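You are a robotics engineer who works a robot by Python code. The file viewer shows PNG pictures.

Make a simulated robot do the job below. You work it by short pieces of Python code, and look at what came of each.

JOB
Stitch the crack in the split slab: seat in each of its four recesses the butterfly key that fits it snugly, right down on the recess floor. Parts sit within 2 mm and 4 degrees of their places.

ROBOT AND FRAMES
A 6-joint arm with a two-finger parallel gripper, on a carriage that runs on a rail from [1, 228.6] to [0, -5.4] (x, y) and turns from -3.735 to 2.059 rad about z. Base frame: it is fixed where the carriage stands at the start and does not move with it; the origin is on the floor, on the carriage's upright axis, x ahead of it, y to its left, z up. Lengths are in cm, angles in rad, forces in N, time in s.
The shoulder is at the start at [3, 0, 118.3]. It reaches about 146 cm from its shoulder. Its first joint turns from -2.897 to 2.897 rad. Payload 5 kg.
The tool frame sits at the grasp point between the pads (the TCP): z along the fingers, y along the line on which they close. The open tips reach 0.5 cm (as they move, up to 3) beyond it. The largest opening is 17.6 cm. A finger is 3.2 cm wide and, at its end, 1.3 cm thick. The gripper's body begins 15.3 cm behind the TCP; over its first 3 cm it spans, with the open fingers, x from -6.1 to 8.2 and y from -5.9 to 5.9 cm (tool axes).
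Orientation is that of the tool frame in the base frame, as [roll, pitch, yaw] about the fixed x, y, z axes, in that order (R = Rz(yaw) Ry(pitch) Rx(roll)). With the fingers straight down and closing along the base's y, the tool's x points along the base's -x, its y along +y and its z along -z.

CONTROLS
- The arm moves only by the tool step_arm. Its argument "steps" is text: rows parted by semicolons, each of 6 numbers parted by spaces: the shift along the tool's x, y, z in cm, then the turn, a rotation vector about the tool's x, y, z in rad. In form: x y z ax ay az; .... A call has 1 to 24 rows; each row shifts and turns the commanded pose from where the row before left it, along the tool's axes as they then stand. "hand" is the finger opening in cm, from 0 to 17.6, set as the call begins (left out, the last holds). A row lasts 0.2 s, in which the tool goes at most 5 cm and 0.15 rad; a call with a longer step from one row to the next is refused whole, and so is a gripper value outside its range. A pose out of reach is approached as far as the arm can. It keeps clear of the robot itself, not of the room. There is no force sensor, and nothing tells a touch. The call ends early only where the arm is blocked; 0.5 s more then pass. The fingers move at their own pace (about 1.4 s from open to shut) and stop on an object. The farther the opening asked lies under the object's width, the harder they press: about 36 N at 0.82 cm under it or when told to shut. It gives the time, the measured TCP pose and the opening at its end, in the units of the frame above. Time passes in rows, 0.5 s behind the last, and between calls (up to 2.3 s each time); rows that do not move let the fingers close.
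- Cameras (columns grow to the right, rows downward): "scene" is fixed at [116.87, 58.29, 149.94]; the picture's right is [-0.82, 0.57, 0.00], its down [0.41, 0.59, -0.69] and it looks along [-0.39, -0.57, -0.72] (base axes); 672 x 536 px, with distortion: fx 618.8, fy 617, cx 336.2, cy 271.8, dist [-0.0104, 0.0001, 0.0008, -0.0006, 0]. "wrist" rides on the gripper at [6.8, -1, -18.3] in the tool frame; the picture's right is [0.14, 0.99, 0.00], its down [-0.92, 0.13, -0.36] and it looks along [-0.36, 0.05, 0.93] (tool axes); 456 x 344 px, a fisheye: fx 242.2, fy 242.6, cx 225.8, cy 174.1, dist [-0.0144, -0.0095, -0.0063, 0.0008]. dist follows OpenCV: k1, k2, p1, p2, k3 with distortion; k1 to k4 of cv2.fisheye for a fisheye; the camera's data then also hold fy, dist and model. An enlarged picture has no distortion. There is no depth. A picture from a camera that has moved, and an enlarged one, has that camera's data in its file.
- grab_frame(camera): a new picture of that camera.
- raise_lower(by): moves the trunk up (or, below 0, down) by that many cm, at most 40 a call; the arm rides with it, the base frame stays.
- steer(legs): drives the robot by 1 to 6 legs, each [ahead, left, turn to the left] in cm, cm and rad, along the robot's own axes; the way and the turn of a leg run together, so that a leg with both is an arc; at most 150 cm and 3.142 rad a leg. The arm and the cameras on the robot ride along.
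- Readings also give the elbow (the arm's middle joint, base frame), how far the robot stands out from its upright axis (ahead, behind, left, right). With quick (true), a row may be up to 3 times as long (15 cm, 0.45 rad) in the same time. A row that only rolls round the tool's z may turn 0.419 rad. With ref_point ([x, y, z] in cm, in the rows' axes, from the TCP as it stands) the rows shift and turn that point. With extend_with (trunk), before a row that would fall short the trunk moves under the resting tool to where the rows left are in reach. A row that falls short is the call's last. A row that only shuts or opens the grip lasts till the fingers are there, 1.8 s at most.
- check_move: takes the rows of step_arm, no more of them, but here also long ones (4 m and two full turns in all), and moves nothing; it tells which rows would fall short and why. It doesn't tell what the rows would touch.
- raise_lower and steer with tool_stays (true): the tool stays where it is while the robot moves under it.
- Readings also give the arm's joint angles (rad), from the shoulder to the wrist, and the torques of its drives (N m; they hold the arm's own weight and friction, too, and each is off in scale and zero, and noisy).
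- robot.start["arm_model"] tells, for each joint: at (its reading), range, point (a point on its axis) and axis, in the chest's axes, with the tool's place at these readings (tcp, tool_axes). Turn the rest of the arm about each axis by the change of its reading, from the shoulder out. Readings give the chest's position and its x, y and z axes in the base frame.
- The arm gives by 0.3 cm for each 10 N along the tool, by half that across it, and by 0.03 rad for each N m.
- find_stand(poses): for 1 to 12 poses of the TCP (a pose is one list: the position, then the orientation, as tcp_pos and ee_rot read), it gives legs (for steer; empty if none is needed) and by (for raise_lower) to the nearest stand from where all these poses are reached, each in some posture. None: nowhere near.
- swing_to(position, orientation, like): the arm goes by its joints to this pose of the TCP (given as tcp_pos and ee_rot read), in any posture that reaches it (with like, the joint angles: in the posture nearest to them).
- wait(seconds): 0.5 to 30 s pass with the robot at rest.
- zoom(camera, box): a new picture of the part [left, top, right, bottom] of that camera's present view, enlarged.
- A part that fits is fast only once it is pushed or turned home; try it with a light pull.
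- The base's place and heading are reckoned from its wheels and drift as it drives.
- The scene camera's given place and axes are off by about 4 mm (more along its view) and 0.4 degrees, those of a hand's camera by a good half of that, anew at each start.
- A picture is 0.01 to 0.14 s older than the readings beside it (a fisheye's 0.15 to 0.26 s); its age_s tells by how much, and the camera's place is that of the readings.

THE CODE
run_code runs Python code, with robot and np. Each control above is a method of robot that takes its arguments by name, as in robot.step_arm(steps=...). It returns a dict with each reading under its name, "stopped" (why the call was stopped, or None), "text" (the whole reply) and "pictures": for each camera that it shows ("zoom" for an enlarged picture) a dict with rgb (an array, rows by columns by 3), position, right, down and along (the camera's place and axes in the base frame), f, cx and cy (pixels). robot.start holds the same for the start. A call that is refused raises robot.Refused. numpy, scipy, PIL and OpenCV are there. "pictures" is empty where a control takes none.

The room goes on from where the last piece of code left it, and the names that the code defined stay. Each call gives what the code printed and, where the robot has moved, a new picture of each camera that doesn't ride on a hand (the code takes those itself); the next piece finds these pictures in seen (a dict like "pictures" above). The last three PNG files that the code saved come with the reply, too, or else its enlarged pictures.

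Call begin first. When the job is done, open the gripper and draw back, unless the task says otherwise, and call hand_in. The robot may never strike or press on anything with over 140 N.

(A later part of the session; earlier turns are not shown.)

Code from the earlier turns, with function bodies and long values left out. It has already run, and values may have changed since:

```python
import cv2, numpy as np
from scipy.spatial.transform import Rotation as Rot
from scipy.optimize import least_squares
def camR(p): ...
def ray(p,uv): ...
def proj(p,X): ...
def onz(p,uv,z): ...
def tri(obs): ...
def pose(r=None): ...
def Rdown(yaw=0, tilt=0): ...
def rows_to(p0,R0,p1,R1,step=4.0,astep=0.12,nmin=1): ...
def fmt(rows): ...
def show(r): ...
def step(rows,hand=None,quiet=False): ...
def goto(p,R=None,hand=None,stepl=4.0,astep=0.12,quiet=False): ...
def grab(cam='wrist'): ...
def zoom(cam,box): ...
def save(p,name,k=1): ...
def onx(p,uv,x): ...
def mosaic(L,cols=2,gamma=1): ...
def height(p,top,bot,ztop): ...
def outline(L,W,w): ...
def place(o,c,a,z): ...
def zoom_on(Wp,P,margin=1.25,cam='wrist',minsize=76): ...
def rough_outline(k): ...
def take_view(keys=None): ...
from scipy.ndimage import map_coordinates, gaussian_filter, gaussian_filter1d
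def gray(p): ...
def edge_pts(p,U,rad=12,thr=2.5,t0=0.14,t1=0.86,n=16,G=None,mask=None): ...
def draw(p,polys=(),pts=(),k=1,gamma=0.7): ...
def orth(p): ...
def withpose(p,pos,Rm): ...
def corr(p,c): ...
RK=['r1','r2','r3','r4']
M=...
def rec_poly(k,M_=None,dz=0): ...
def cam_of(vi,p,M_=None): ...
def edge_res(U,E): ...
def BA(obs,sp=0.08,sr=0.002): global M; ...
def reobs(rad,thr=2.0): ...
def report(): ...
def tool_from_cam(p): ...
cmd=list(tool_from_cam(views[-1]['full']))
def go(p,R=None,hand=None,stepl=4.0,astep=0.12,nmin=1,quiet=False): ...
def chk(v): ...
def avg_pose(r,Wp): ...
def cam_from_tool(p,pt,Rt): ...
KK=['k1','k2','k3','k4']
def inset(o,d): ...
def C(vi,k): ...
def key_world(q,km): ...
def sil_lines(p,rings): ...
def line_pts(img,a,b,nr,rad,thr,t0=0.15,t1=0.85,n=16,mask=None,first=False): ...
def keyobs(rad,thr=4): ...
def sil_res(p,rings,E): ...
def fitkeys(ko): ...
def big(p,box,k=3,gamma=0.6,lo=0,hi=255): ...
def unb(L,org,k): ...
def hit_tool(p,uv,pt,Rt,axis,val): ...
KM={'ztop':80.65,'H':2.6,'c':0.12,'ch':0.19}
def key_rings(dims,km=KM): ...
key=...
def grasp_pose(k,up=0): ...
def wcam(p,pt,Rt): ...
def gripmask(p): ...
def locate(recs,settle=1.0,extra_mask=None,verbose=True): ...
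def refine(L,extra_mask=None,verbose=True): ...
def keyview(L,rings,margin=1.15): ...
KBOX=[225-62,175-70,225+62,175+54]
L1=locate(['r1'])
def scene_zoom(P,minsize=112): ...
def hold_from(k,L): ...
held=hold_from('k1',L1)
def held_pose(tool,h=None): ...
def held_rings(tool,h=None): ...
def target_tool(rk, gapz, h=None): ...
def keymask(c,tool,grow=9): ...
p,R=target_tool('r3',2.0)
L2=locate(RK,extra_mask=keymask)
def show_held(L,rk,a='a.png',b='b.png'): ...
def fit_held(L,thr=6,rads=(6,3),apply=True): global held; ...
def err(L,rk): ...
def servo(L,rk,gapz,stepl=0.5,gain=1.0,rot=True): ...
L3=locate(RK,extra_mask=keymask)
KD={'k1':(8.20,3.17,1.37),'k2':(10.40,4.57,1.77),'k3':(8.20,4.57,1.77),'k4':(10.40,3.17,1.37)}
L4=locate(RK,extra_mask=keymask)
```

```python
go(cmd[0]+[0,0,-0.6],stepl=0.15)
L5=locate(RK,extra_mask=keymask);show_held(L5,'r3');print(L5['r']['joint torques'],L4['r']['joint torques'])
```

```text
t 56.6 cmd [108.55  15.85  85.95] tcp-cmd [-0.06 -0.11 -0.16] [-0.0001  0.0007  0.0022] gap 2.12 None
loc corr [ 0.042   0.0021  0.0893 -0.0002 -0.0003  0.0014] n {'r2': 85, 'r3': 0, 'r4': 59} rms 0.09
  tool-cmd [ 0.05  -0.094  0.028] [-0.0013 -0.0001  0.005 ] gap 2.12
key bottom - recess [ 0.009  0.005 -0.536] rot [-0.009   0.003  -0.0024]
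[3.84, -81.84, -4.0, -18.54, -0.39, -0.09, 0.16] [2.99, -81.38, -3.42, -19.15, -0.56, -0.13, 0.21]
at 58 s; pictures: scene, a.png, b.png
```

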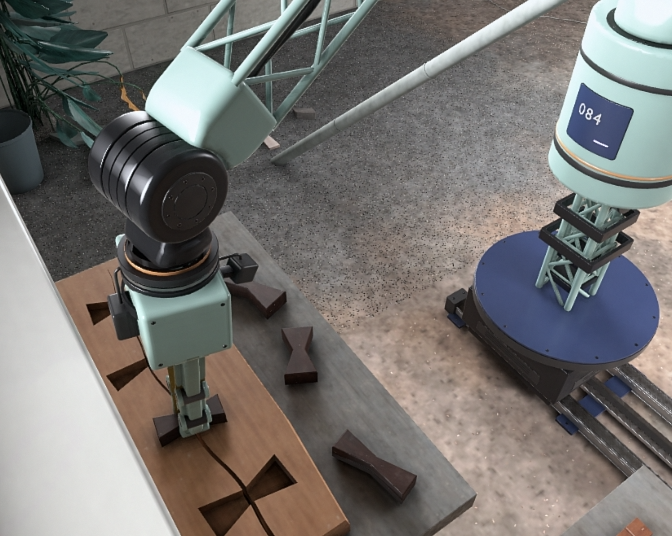

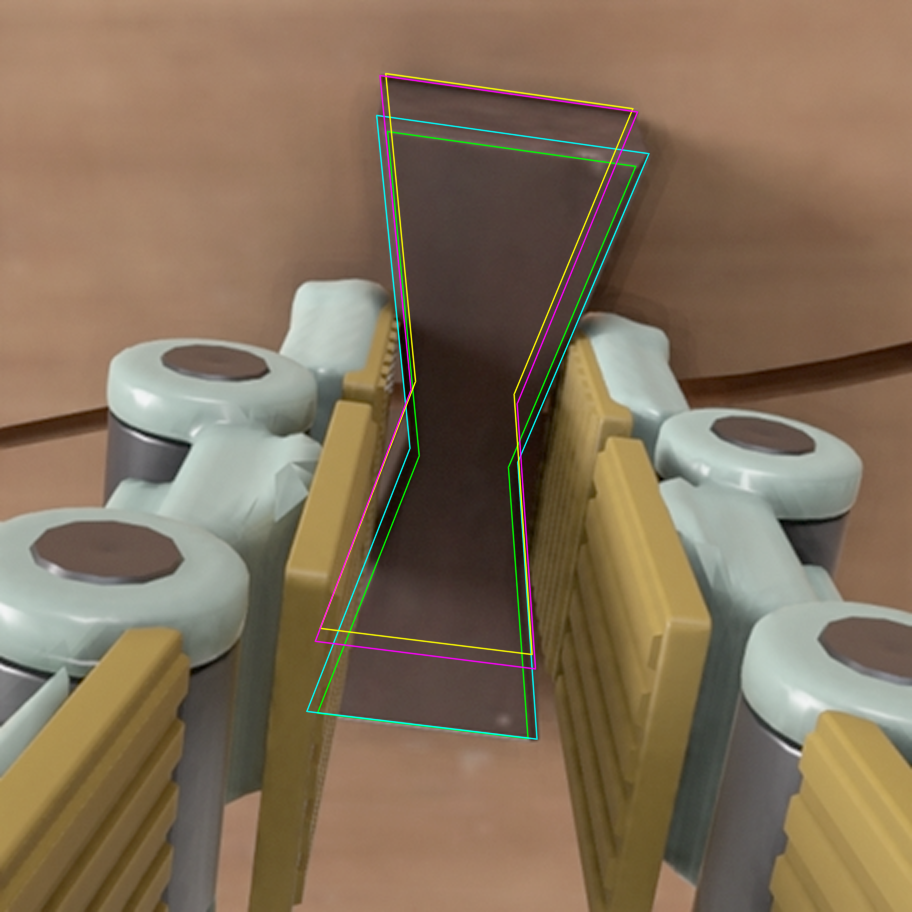

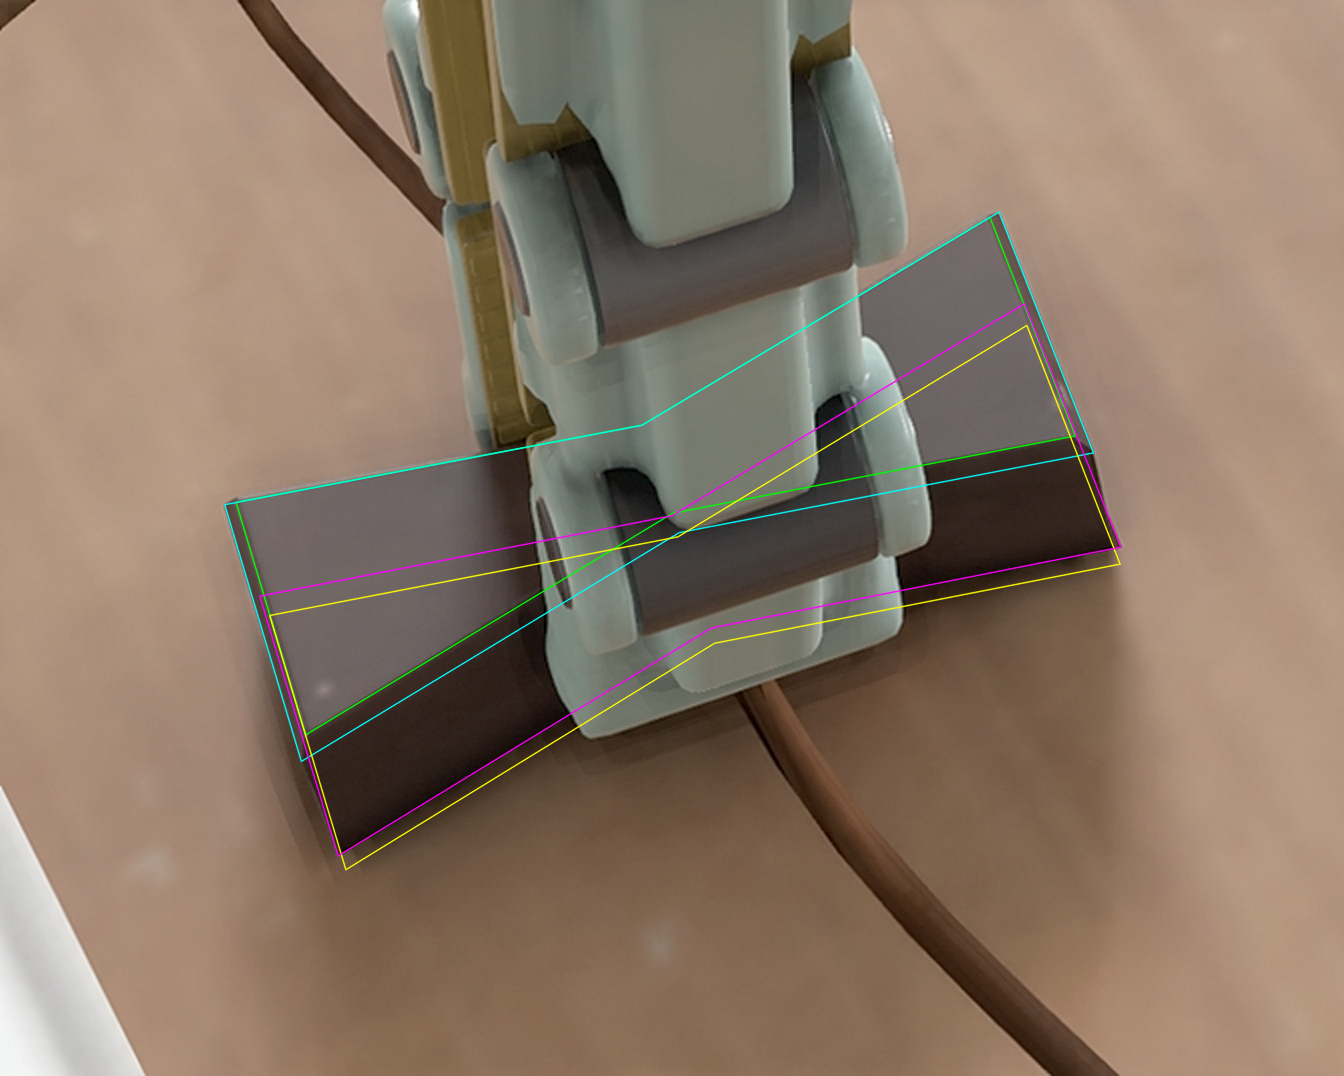

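```python
go(cmd[0]+[0,0,-0.7],stepl=0.15)
L6=locate(['r2','r4'],extra_mask=keymask);err(L6,'r3');print(L6['r']['joint torques'])
r=step([np.zeros(6)],hand=3.6)
go(cmd[0]+[0,0,3.0],stepl=1)
L7=locate(['r1','r2','r4'])
def seated_rings(k,rk,depth=1.6):
    q=M['rec'][rk];R=Rot.from_euler('z',q[2]);return [R.apply(r_)+[q[0],q[1],M['z']-depth+KM['H']] for r_ in key_rings(KD[k])]
def show_seated(L,k,rk,a='a.png',b='b.png'):
    sr=seated_rings(k,rk);kz=keyview(L,sr);sz=scene_zoom(np.vstack(sr))
    save(draw(kz,[proj(kz,r_) for r_ in sr[:2]+[rec_poly(rk)]],k=2),a);save(draw(sz,[proj(sz,r_) for r_ in sr[:2]+[rec_poly(rk)]],k=2),b)
    return kz,sz
kz,sz=show_seated(L7,'k1','r3')
```

```text
t 58.9 cmd [108.55  15.85  85.25] tcp-cmd [-0.12 -0.22 -0.12] [-0.0001  0.0007  0.0022] gap 2.12 None
loc corr [ 0.0218  0.0369  0.0148 -0.0001 -0.0001  0.0011] n {'r2': 80, 'r4': 57} rms 0.07
  tool-cmd [ 0.037 -0.108 -0.034] [ 0.0001 -0.0003  0.0049] gap 2.12
key bottom - recess [-0.002 -0.004 -1.298] rot [-0.0075  0.0031 -0.0024]
[1.88, -81.7, -3.35, -17.1, -0.5, -0.24, 0.23]
t 60.7 tcp [108.54, 15.82, 85.26] rot [-3.14, 0.092, 2.977] gap 3.59 stopped None
t 61.7 cmd [108.55  15.85  88.25] tcp-cmd [-0.08 -0.04 -0.04] [ 0.0026 -0.0018  0.0025] gap 3.59 None
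loc corr [ 0.0365 -0.0023  0.0089 -0.0004  0.     -0.0003] n {'r1': 96, 'r2': 77, 'r4': 48} rms 0.06
  tool-cmd [ 0.063 -0.035  0.004] [-0.0003 -0.0007  0.005 ] gap 3.59
at 63 s; pictures: scene, a.png, b.png
```

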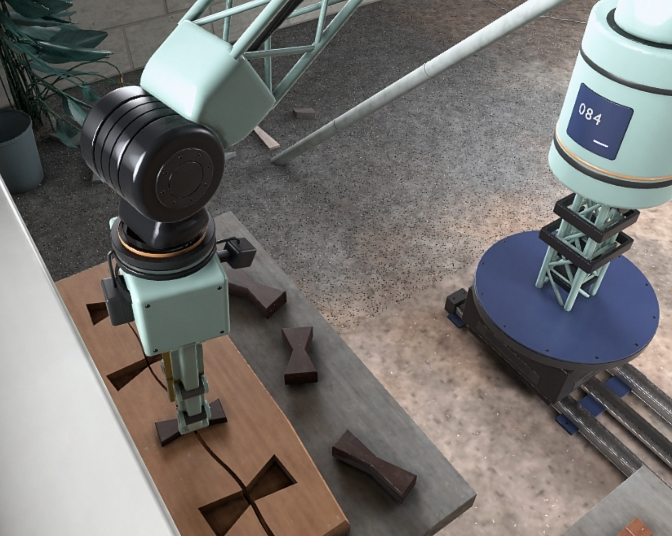

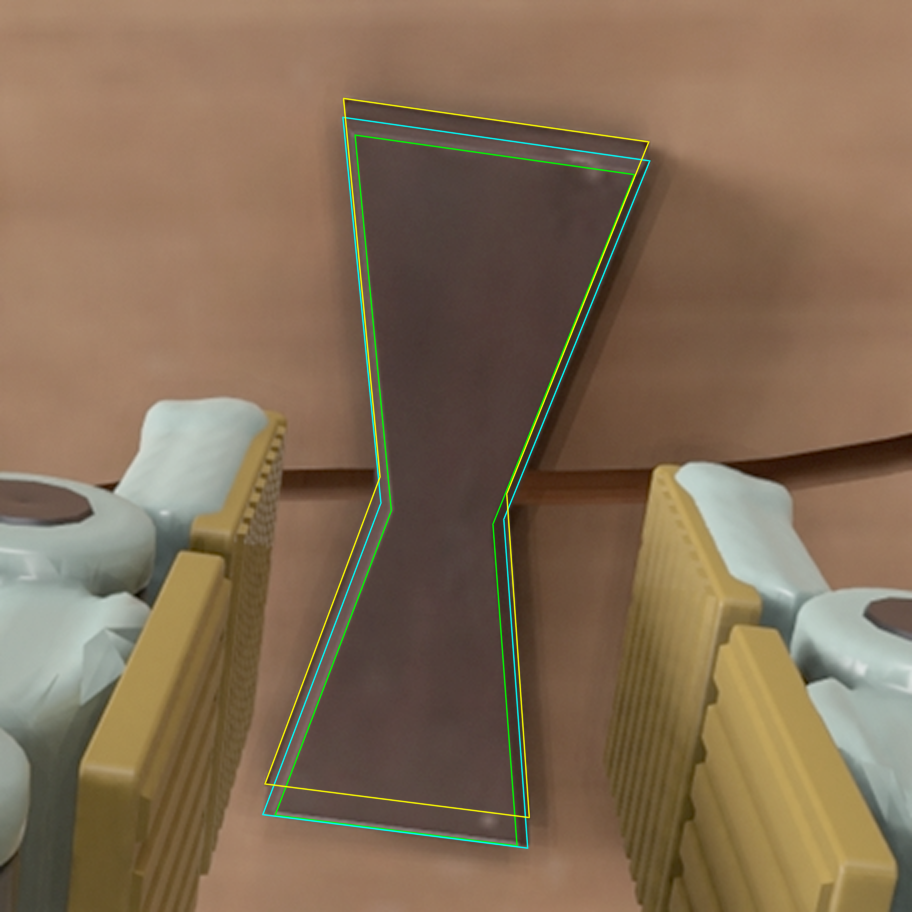

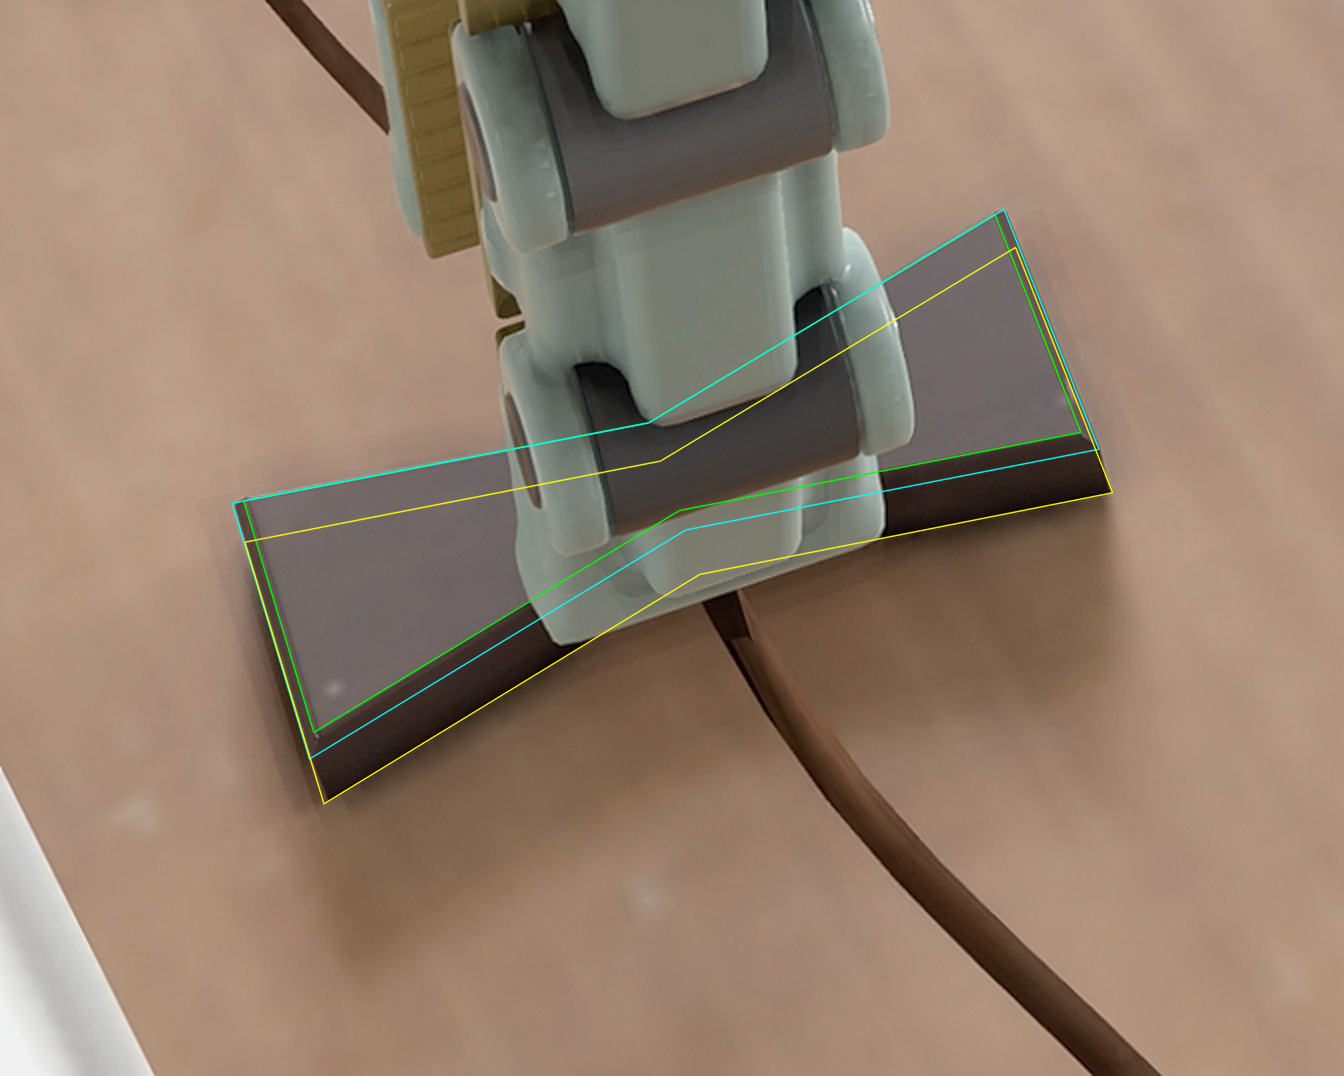

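```python
def approach(k,hand,recs):
    go([98,cmd[0][1],91],stepl=3,hand=hand)
    p,R=grasp_pose(k,8.5);go(p,R)
    p,R=grasp_pose(k,2.0);go(p,R,stepl=1.5)
    L=locate(recs)
    kw=key_world(key[k],KM);kz=keyview(L,kw)
    save(draw(kz,[proj(kz,r_) for r_ in kw[:3]],k=2),'a.png');save(L['full'],'w.png',2)
    return L,kz
L,kz=approach('k3',4.5,['r1','r2','r4'])
```

```text
t 63.9 cmd [98.   15.85 91.  ] tcp-cmd [-0.13  0.03  0.07] [ 0.0011 -0.0107  0.0055] gap 4.51 None
t 66.6 cmd [91.13 12.2  90.84] tcp-cmd [ 0.1  -0.18  0.04] [ 0.0001 -0.0019  0.0039] gap 4.51 None
t 68.0 cmd [91.13 12.2  84.34] tcp-cmd [ 0.   -0.08  0.08] [-0.0005  0.0032  0.0003] gap 4.51 None
loc corr [-0.0064  0.0123  0.038  -0.0005 -0.0002  0.0003] n {'r2': 80, 'r4': 32} rms 0.35
  tool-cmd [-0.046  0.004  0.056] [-0.0003  0.0023 -0.    ] gap 4.51
at 69 s; pictures: scene, a.png, w.png
```

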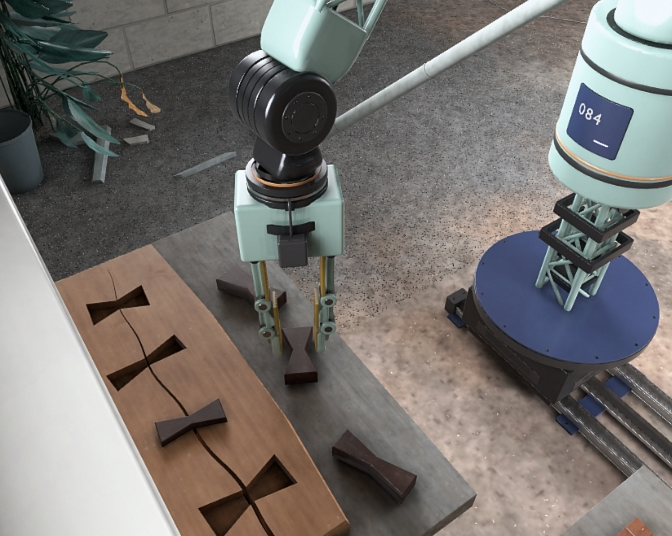

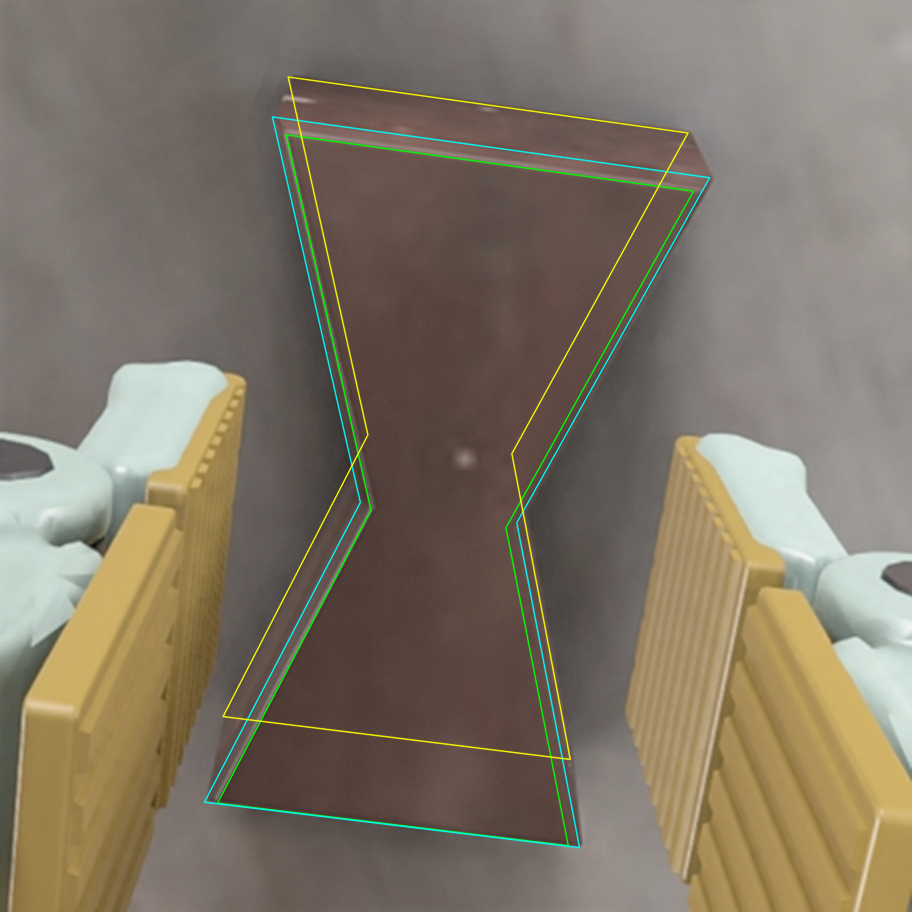

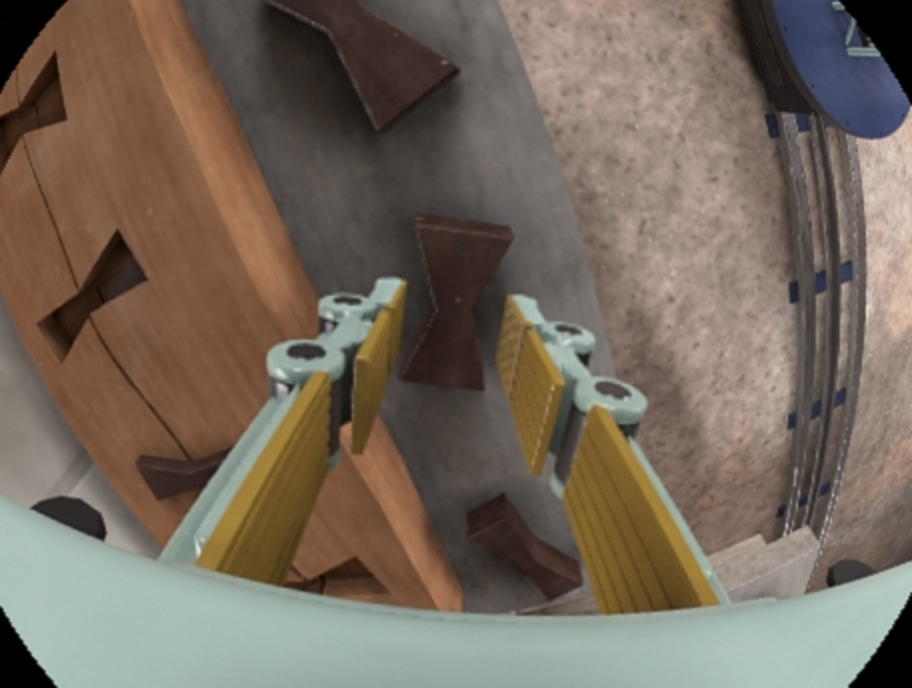

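```python
def grip(k,L,recs,close):
    global held
    p,R=grasp_pose(k,0);go(p-(L['tool'][0]-cmd[0]),cmd[1],stepl=0.7)
    L0=locate(recs);za=zoom('wrist',KBOX)
    step([np.zeros(6)],hand=close)
    L1=locate(recs);zb=zoom('wrist',KBOX);kw=key_world(key[k],KM)
    ims=[]
    for L_,z_ in ((L0,za),(L1,zb)):
        c=wcam(z_,*L_['tool']);ims.append(draw(c,[proj(c,r_) for r_ in kw[:2]],k=2))
    save(mosaic(ims),'a.png')
    held=hold_from(k,L1);print(held['p']);return L1
KBOX=[225-68,175-78,225+68,175+58]
L1=grip('k3',L,['r2'],1.5)
```

```text
t 70.0 cmd [91.17 12.19 82.29] tcp-cmd [-0.2  -0.19 -0.14] [-0.0005  0.0032  0.0003] gap 4.51 None
loc corr [0. 0. 0. 0. 0. 0.] n {} rms None
  tool-cmd [-0.16  -0.098  0.006] [0.0002 0.0018 0.0012] gap 4.51
t 71.7 tcp [90.98, 12.0, 82.15] rot [3.139, 0.088, -2.068] gap 2.88 stopped None
loc corr [0. 0. 0. 0. 0. 0.] n {} rms None
  tool-cmd [-0.163 -0.097  0.001] [0.0003 0.002  0.0012] gap 2.88
[-0.2057 -0.058   1.6608]
at 73 s; pictures: scene, a.png
```

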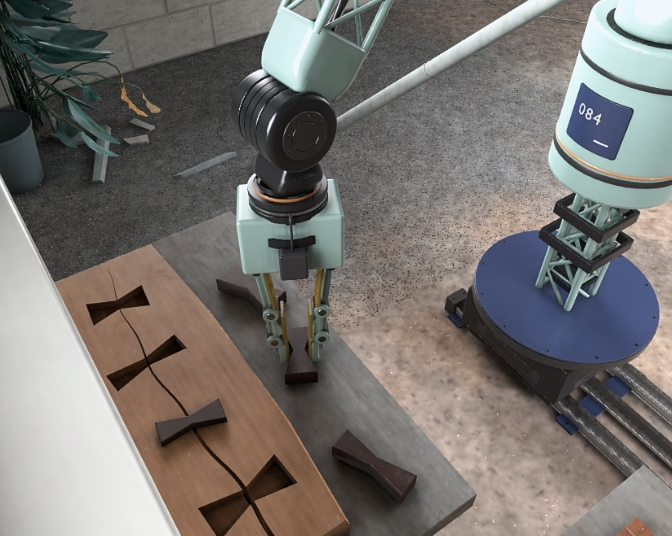

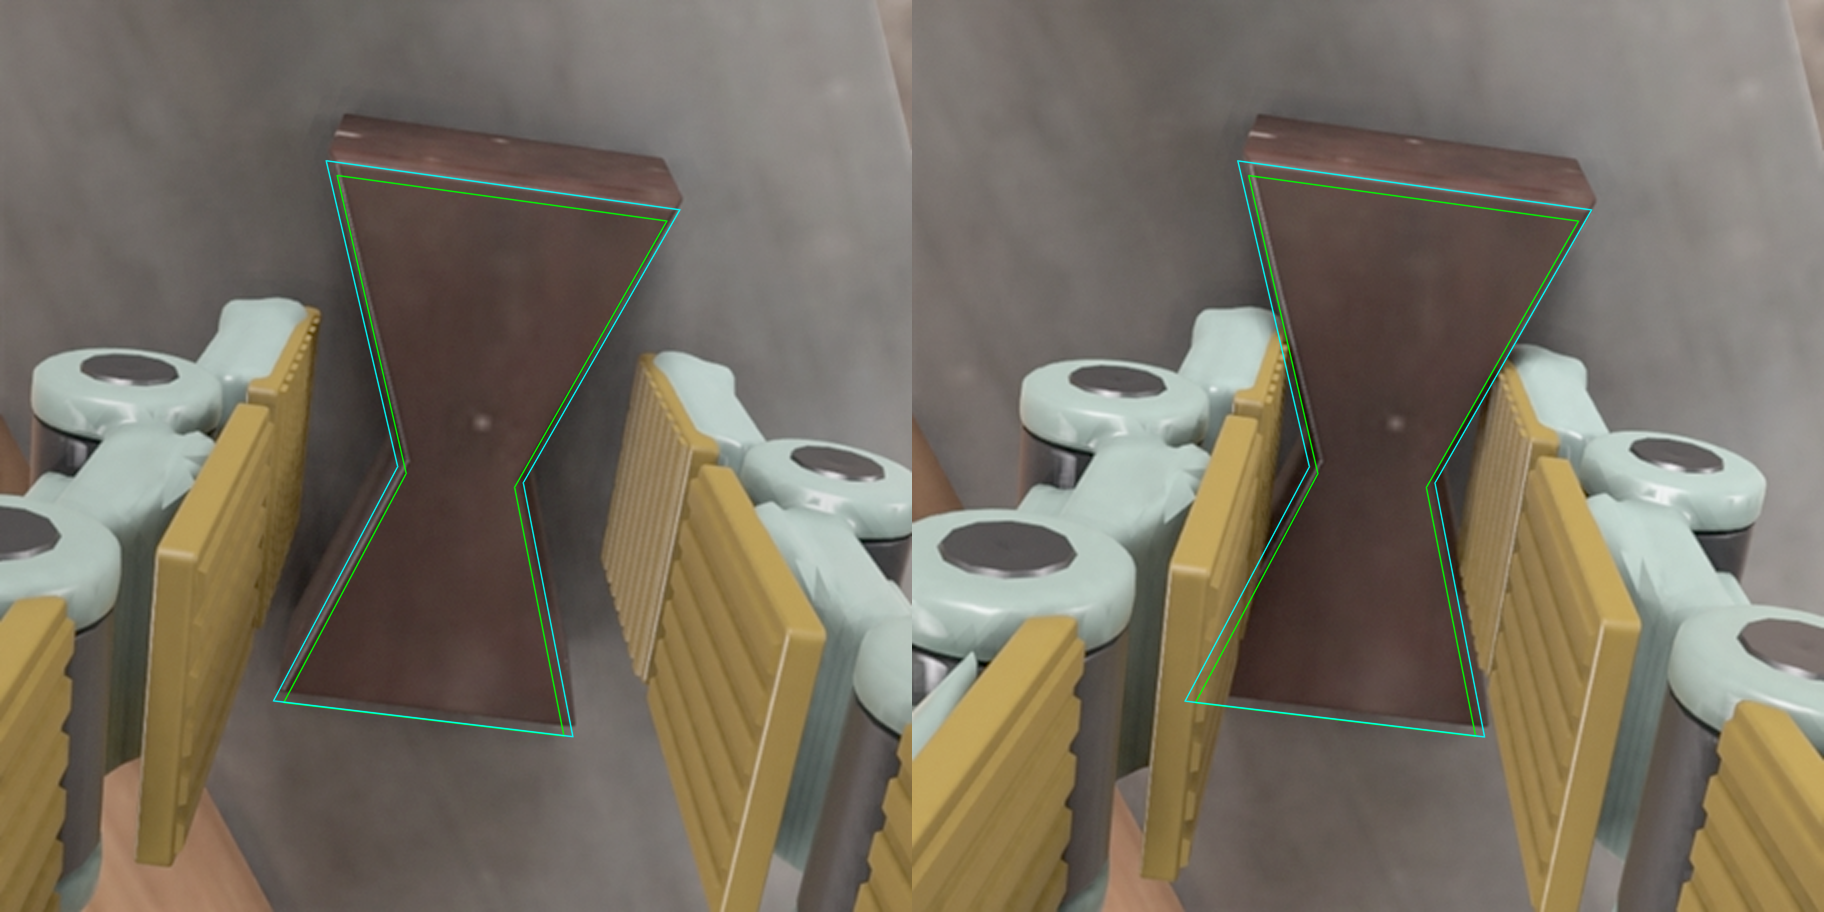

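```python
held['p']=np.array([-0.07,0.0,1.68])
def carry(rk,recs):
    go(cmd[0]+[0,0,1.5],stepl=0.75)
    go(cmd[0]+[0,0,7],stepl=2.5)
    p,R=target_tool(rk,4.5);go([98,p[1],p[2]],R,stepl=3,astep=0.1)
    go(p,R,stepl=2.5)
    p,R=target_tool(rk,2.0);go(p,R,stepl=1)
    return locate(recs,extra_mask=keymask)
def measure(L,rk,apply=True):
    L['kz']=wcam(zoom('wrist',KBOX),*L['tool']);L['sz']=scene_zoom(np.vstack(held_rings(L['tool'])+[rec_poly(rk)]))
    EE=fit_held(L,apply=apply);err(L,rk);hr=held_rings(L['tool'])
    for c,E,n in zip((L['kz'],L['sz']),EE,('a.png','b.png')):
        save(draw(c,[proj(c,r_) for r_ in hr[:3]+[rec_poly(rk)]],E,k=2),n)
L2=carry('r1',['r1','r2','r4']);measure(L2,'r1')
```

```text
t 73.6 cmd [91.17 12.19 83.79] tcp-cmd [-0.   -0.14 -0.02] [-0.0005  0.0032  0.0003] gap 2.88 None
t 74.6 cmd [91.17 12.19 90.79] tcp-cmd [-0.14 -0.32  0.01] [-0.0015  0.0015  0.0001] gap 2.88 None
t 77.4 cmd [98.   -8.39 91.  ] tcp-cmd [-0.03 -0.22 -0.18] [ 0.0054 -0.0033  0.0009] gap 2.88 None
t 78.8 cmd [108.97  -8.39  91.  ] tcp-cmd [-0.02 -0.16 -0.03] [-0.0008  0.0044  0.0033] gap 2.88 None
t 79.7 cmd [108.97  -8.39  88.5 ] tcp-cmd [-0.05  0.01  0.05] [ 0.0005 -0.0017  0.0014] gap 2.88 None
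loc corr [-0.0233 -0.1204 -0.046  -0.0005  0.      0.0009] n {'r1': 16, 'r2': 63} rms 0.1
  tool-cmd [-0.017 -0.184 -0.027] [ 0.0005 -0.0018  0.0027] gap 2.88
held corr [ 0.0159 -0.0295  0.045   0.0058  0.0087  0.0059]
   [(20, 0.0), (9, 2.7), (22, -0.1), (15, -0.9), (17, 0.5), None]
   [(9, -0.0), (13, -0.1), (24, 0.1), None, None, (24, 0.1)]
key bottom - recess [-0.024 -0.224  1.927] rot [-0.0045  0.007  -0.0037]
at 81 s; pictures: scene, a.png, b.png
```

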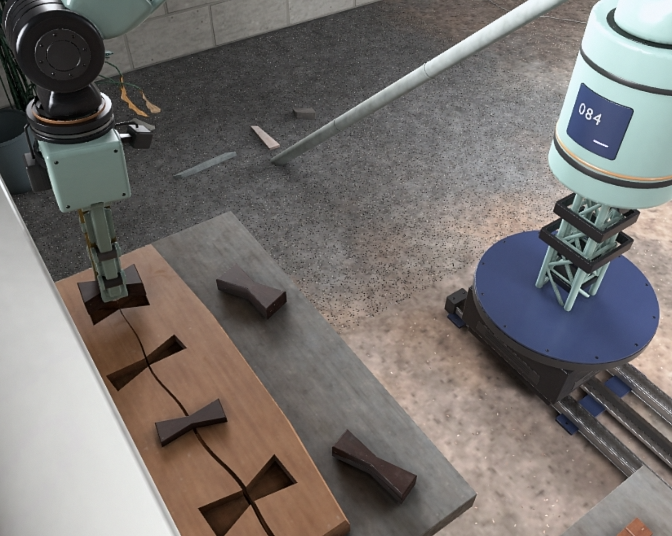

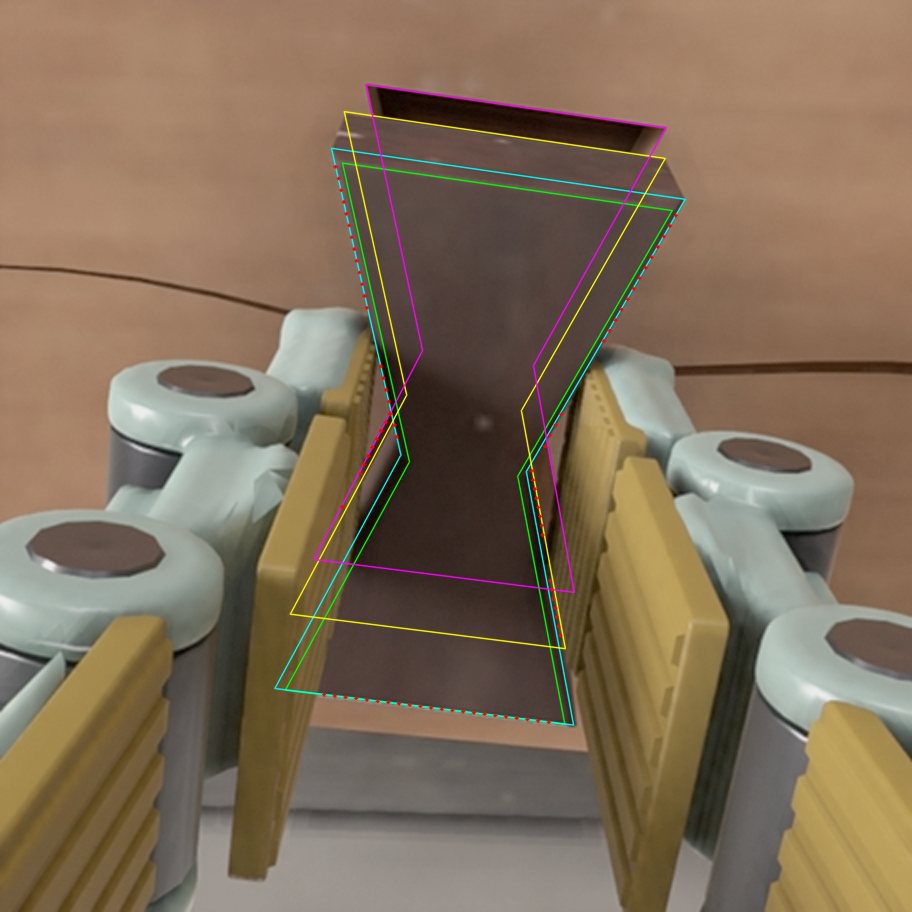

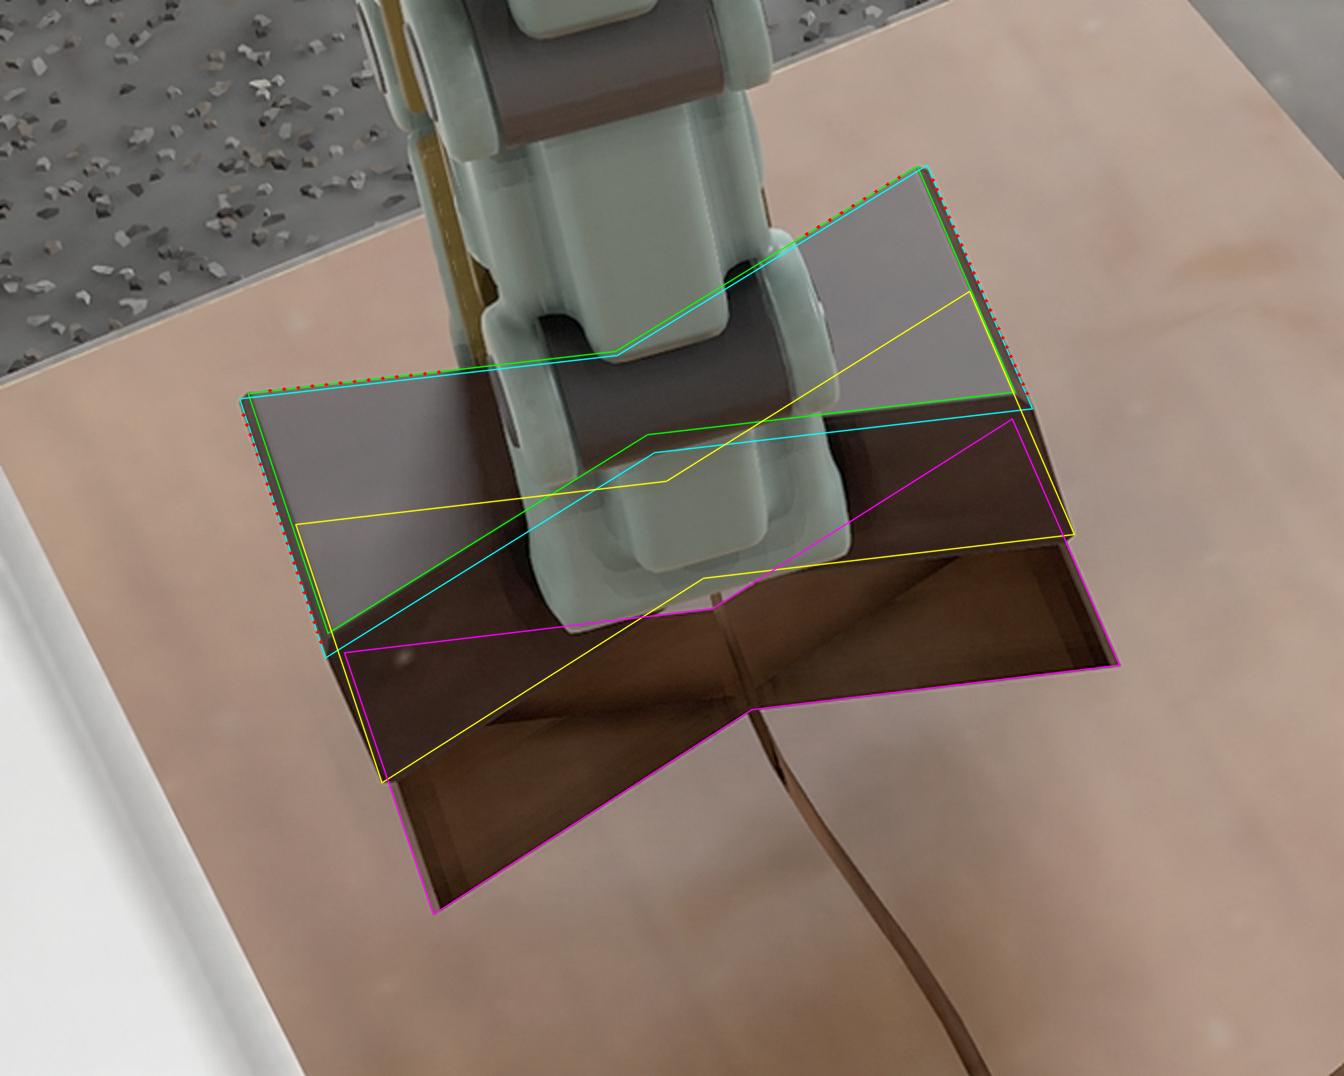

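```python
servo(L2,'r1',0.55,rot=True,gain=0.7)
L3=locate(['r1','r2'],extra_mask=keymask);measure(L3,'r1')
servo(L3,'r1',0.12,rot=False)
L4=locate(['r1','r2'],extra_mask=keymask);measure(L4,'r1',apply=False)
```

```text
t 81.8 cmd [108.98  -8.18  87.12] tcp-cmd [ 0.07 -0.17 -0.01] [ 0.0057  0.0016 -0.0004] gap 2.88 None
loc corr [-0.0737 -0.0089 -0.0225  0.0001  0.     -0.0002] n {'r1': 16, 'r2': 62} rms 0.07
  tool-cmd [ 0.049 -0.144  0.036] [0.0053 0.0017 0.0006] gap 2.88
held corr [ 0.011  -0.0089 -0.0189  0.0055  0.0012  0.0016]
   [(12, -2.7), (5, 1.0), (22, -0.0), (16, -0.4), (11, 0.3), None]
   [(9, 0.1), (14, 0.2), (24, 0.2), (10, 0.4), None, (24, 0.2)]
key bottom - recess [0.019 0.036 0.63 ] rot [-0.0024  0.0073 -0.0053]
t 83.6 cmd [108.96  -8.22  86.61] tcp-cmd [ 0.03 -0.02  0.06] [ 0.0057  0.0016 -0.0004] gap 2.88 None
loc corr [-0.0159 -0.0748 -0.0443 -0.0002  0.0001 -0.    ] n {'r1': 0, 'r2': 60} rms 0.08
  tool-cmd [ 0.065 -0.111  0.041] [0.0049 0.0009 0.0004] gap 2.88
held corr [-0.0075  0.0012  0.0242  0.0024 -0.0002 -0.0005]
   [(11, -1.3), (8, 2.6), (22, 0.1), (14, -0.3), (5, 0.6), (9, 3.4)]
   [(9, -0.0), (14, -0.1), (21, 0.2), None, None, (24, 0.2)]
key bottom - recess [0.016 0.033 0.126] rot [-0.0027  0.0065 -0.0054]
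at 85 s; pictures: scene, a.png, b.png
```

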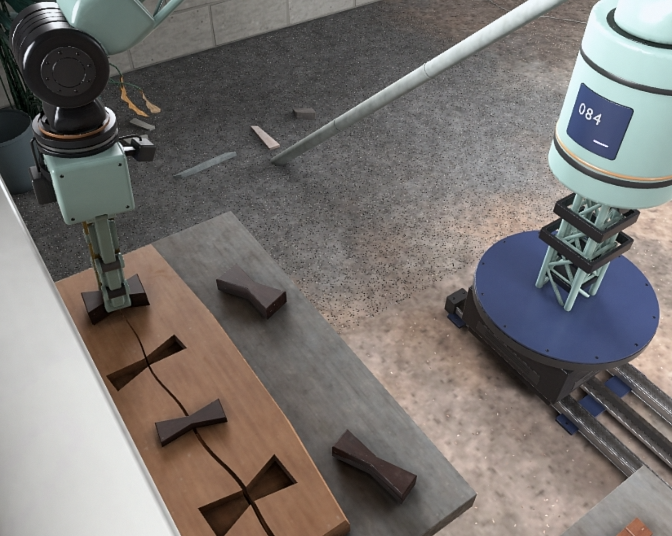

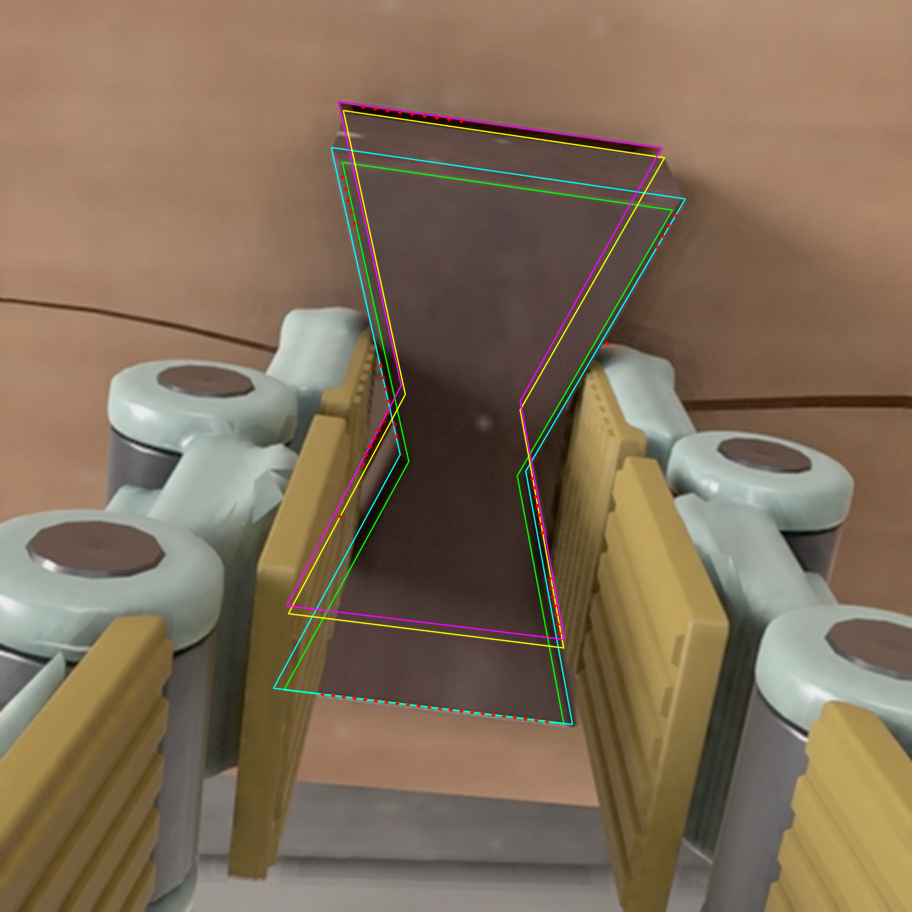

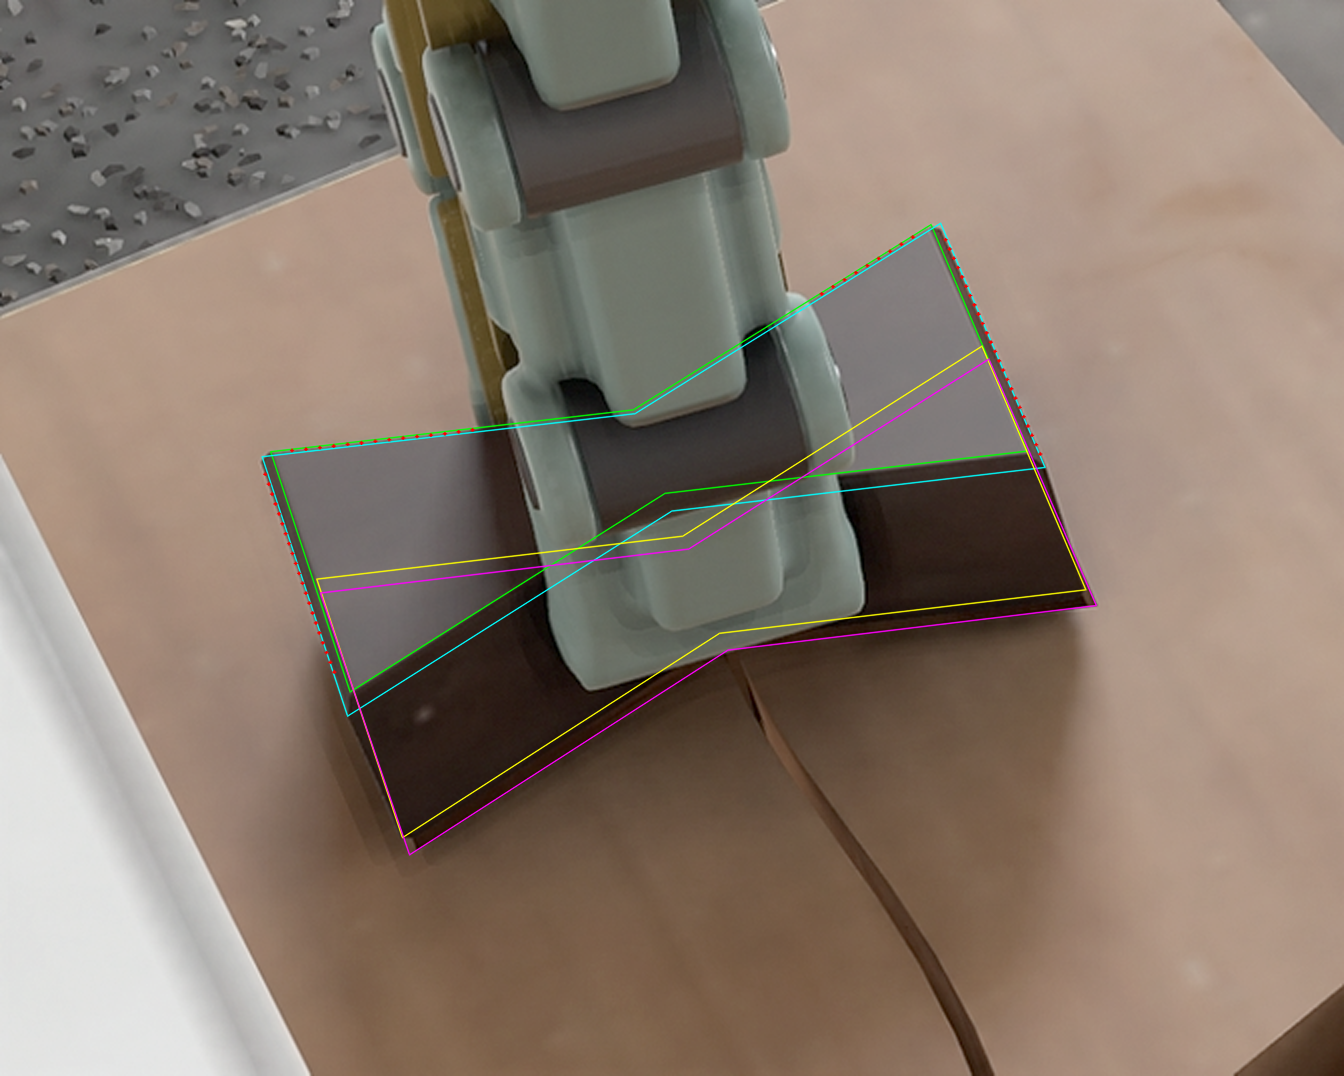

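```python
go(cmd[0]+[-0.02,-0.03,-0.05],Rot.from_euler('z',0.004)*cmd[1])
go(cmd[0]+[0,0,-0.6],stepl=0.15)
L5=locate(['r2'],extra_mask=keymask);show_held(L5,'r1');print(L5['r']['joint torques'],L4['r']['joint torques'])
```

```text
t 84.8 cmd [108.94  -8.25  86.56] tcp-cmd [0.05 0.01 0.12] [ 0.0057  0.0016 -0.0044] gap 2.88 None
t 86.1 cmd [108.94  -8.25  85.96] tcp-cmd [ 0.05 -0.14  0.01] [ 0.0057  0.0016 -0.0044] gap 2.88 None
loc corr [ 0.0083 -0.0424 -0.0193 -0.0001 -0.      0.    ] n {'r2': 60} rms 0.07
  tool-cmd [ 0.059 -0.137 -0.006] [ 0.005   0.0005 -0.0035] gap 2.88
key bottom - recess [-0.003 -0.025 -0.572] rot [-0.0024  0.0062 -0.0054]
[2.51, -79.49, -3.18, -17.42, -0.46, -0.28, -0.05] [3.54, -80.78, -5.32, -18.64, -0.44, 0.05, 0.01]
at 87 s; pictures: scene, a.png, b.png
```

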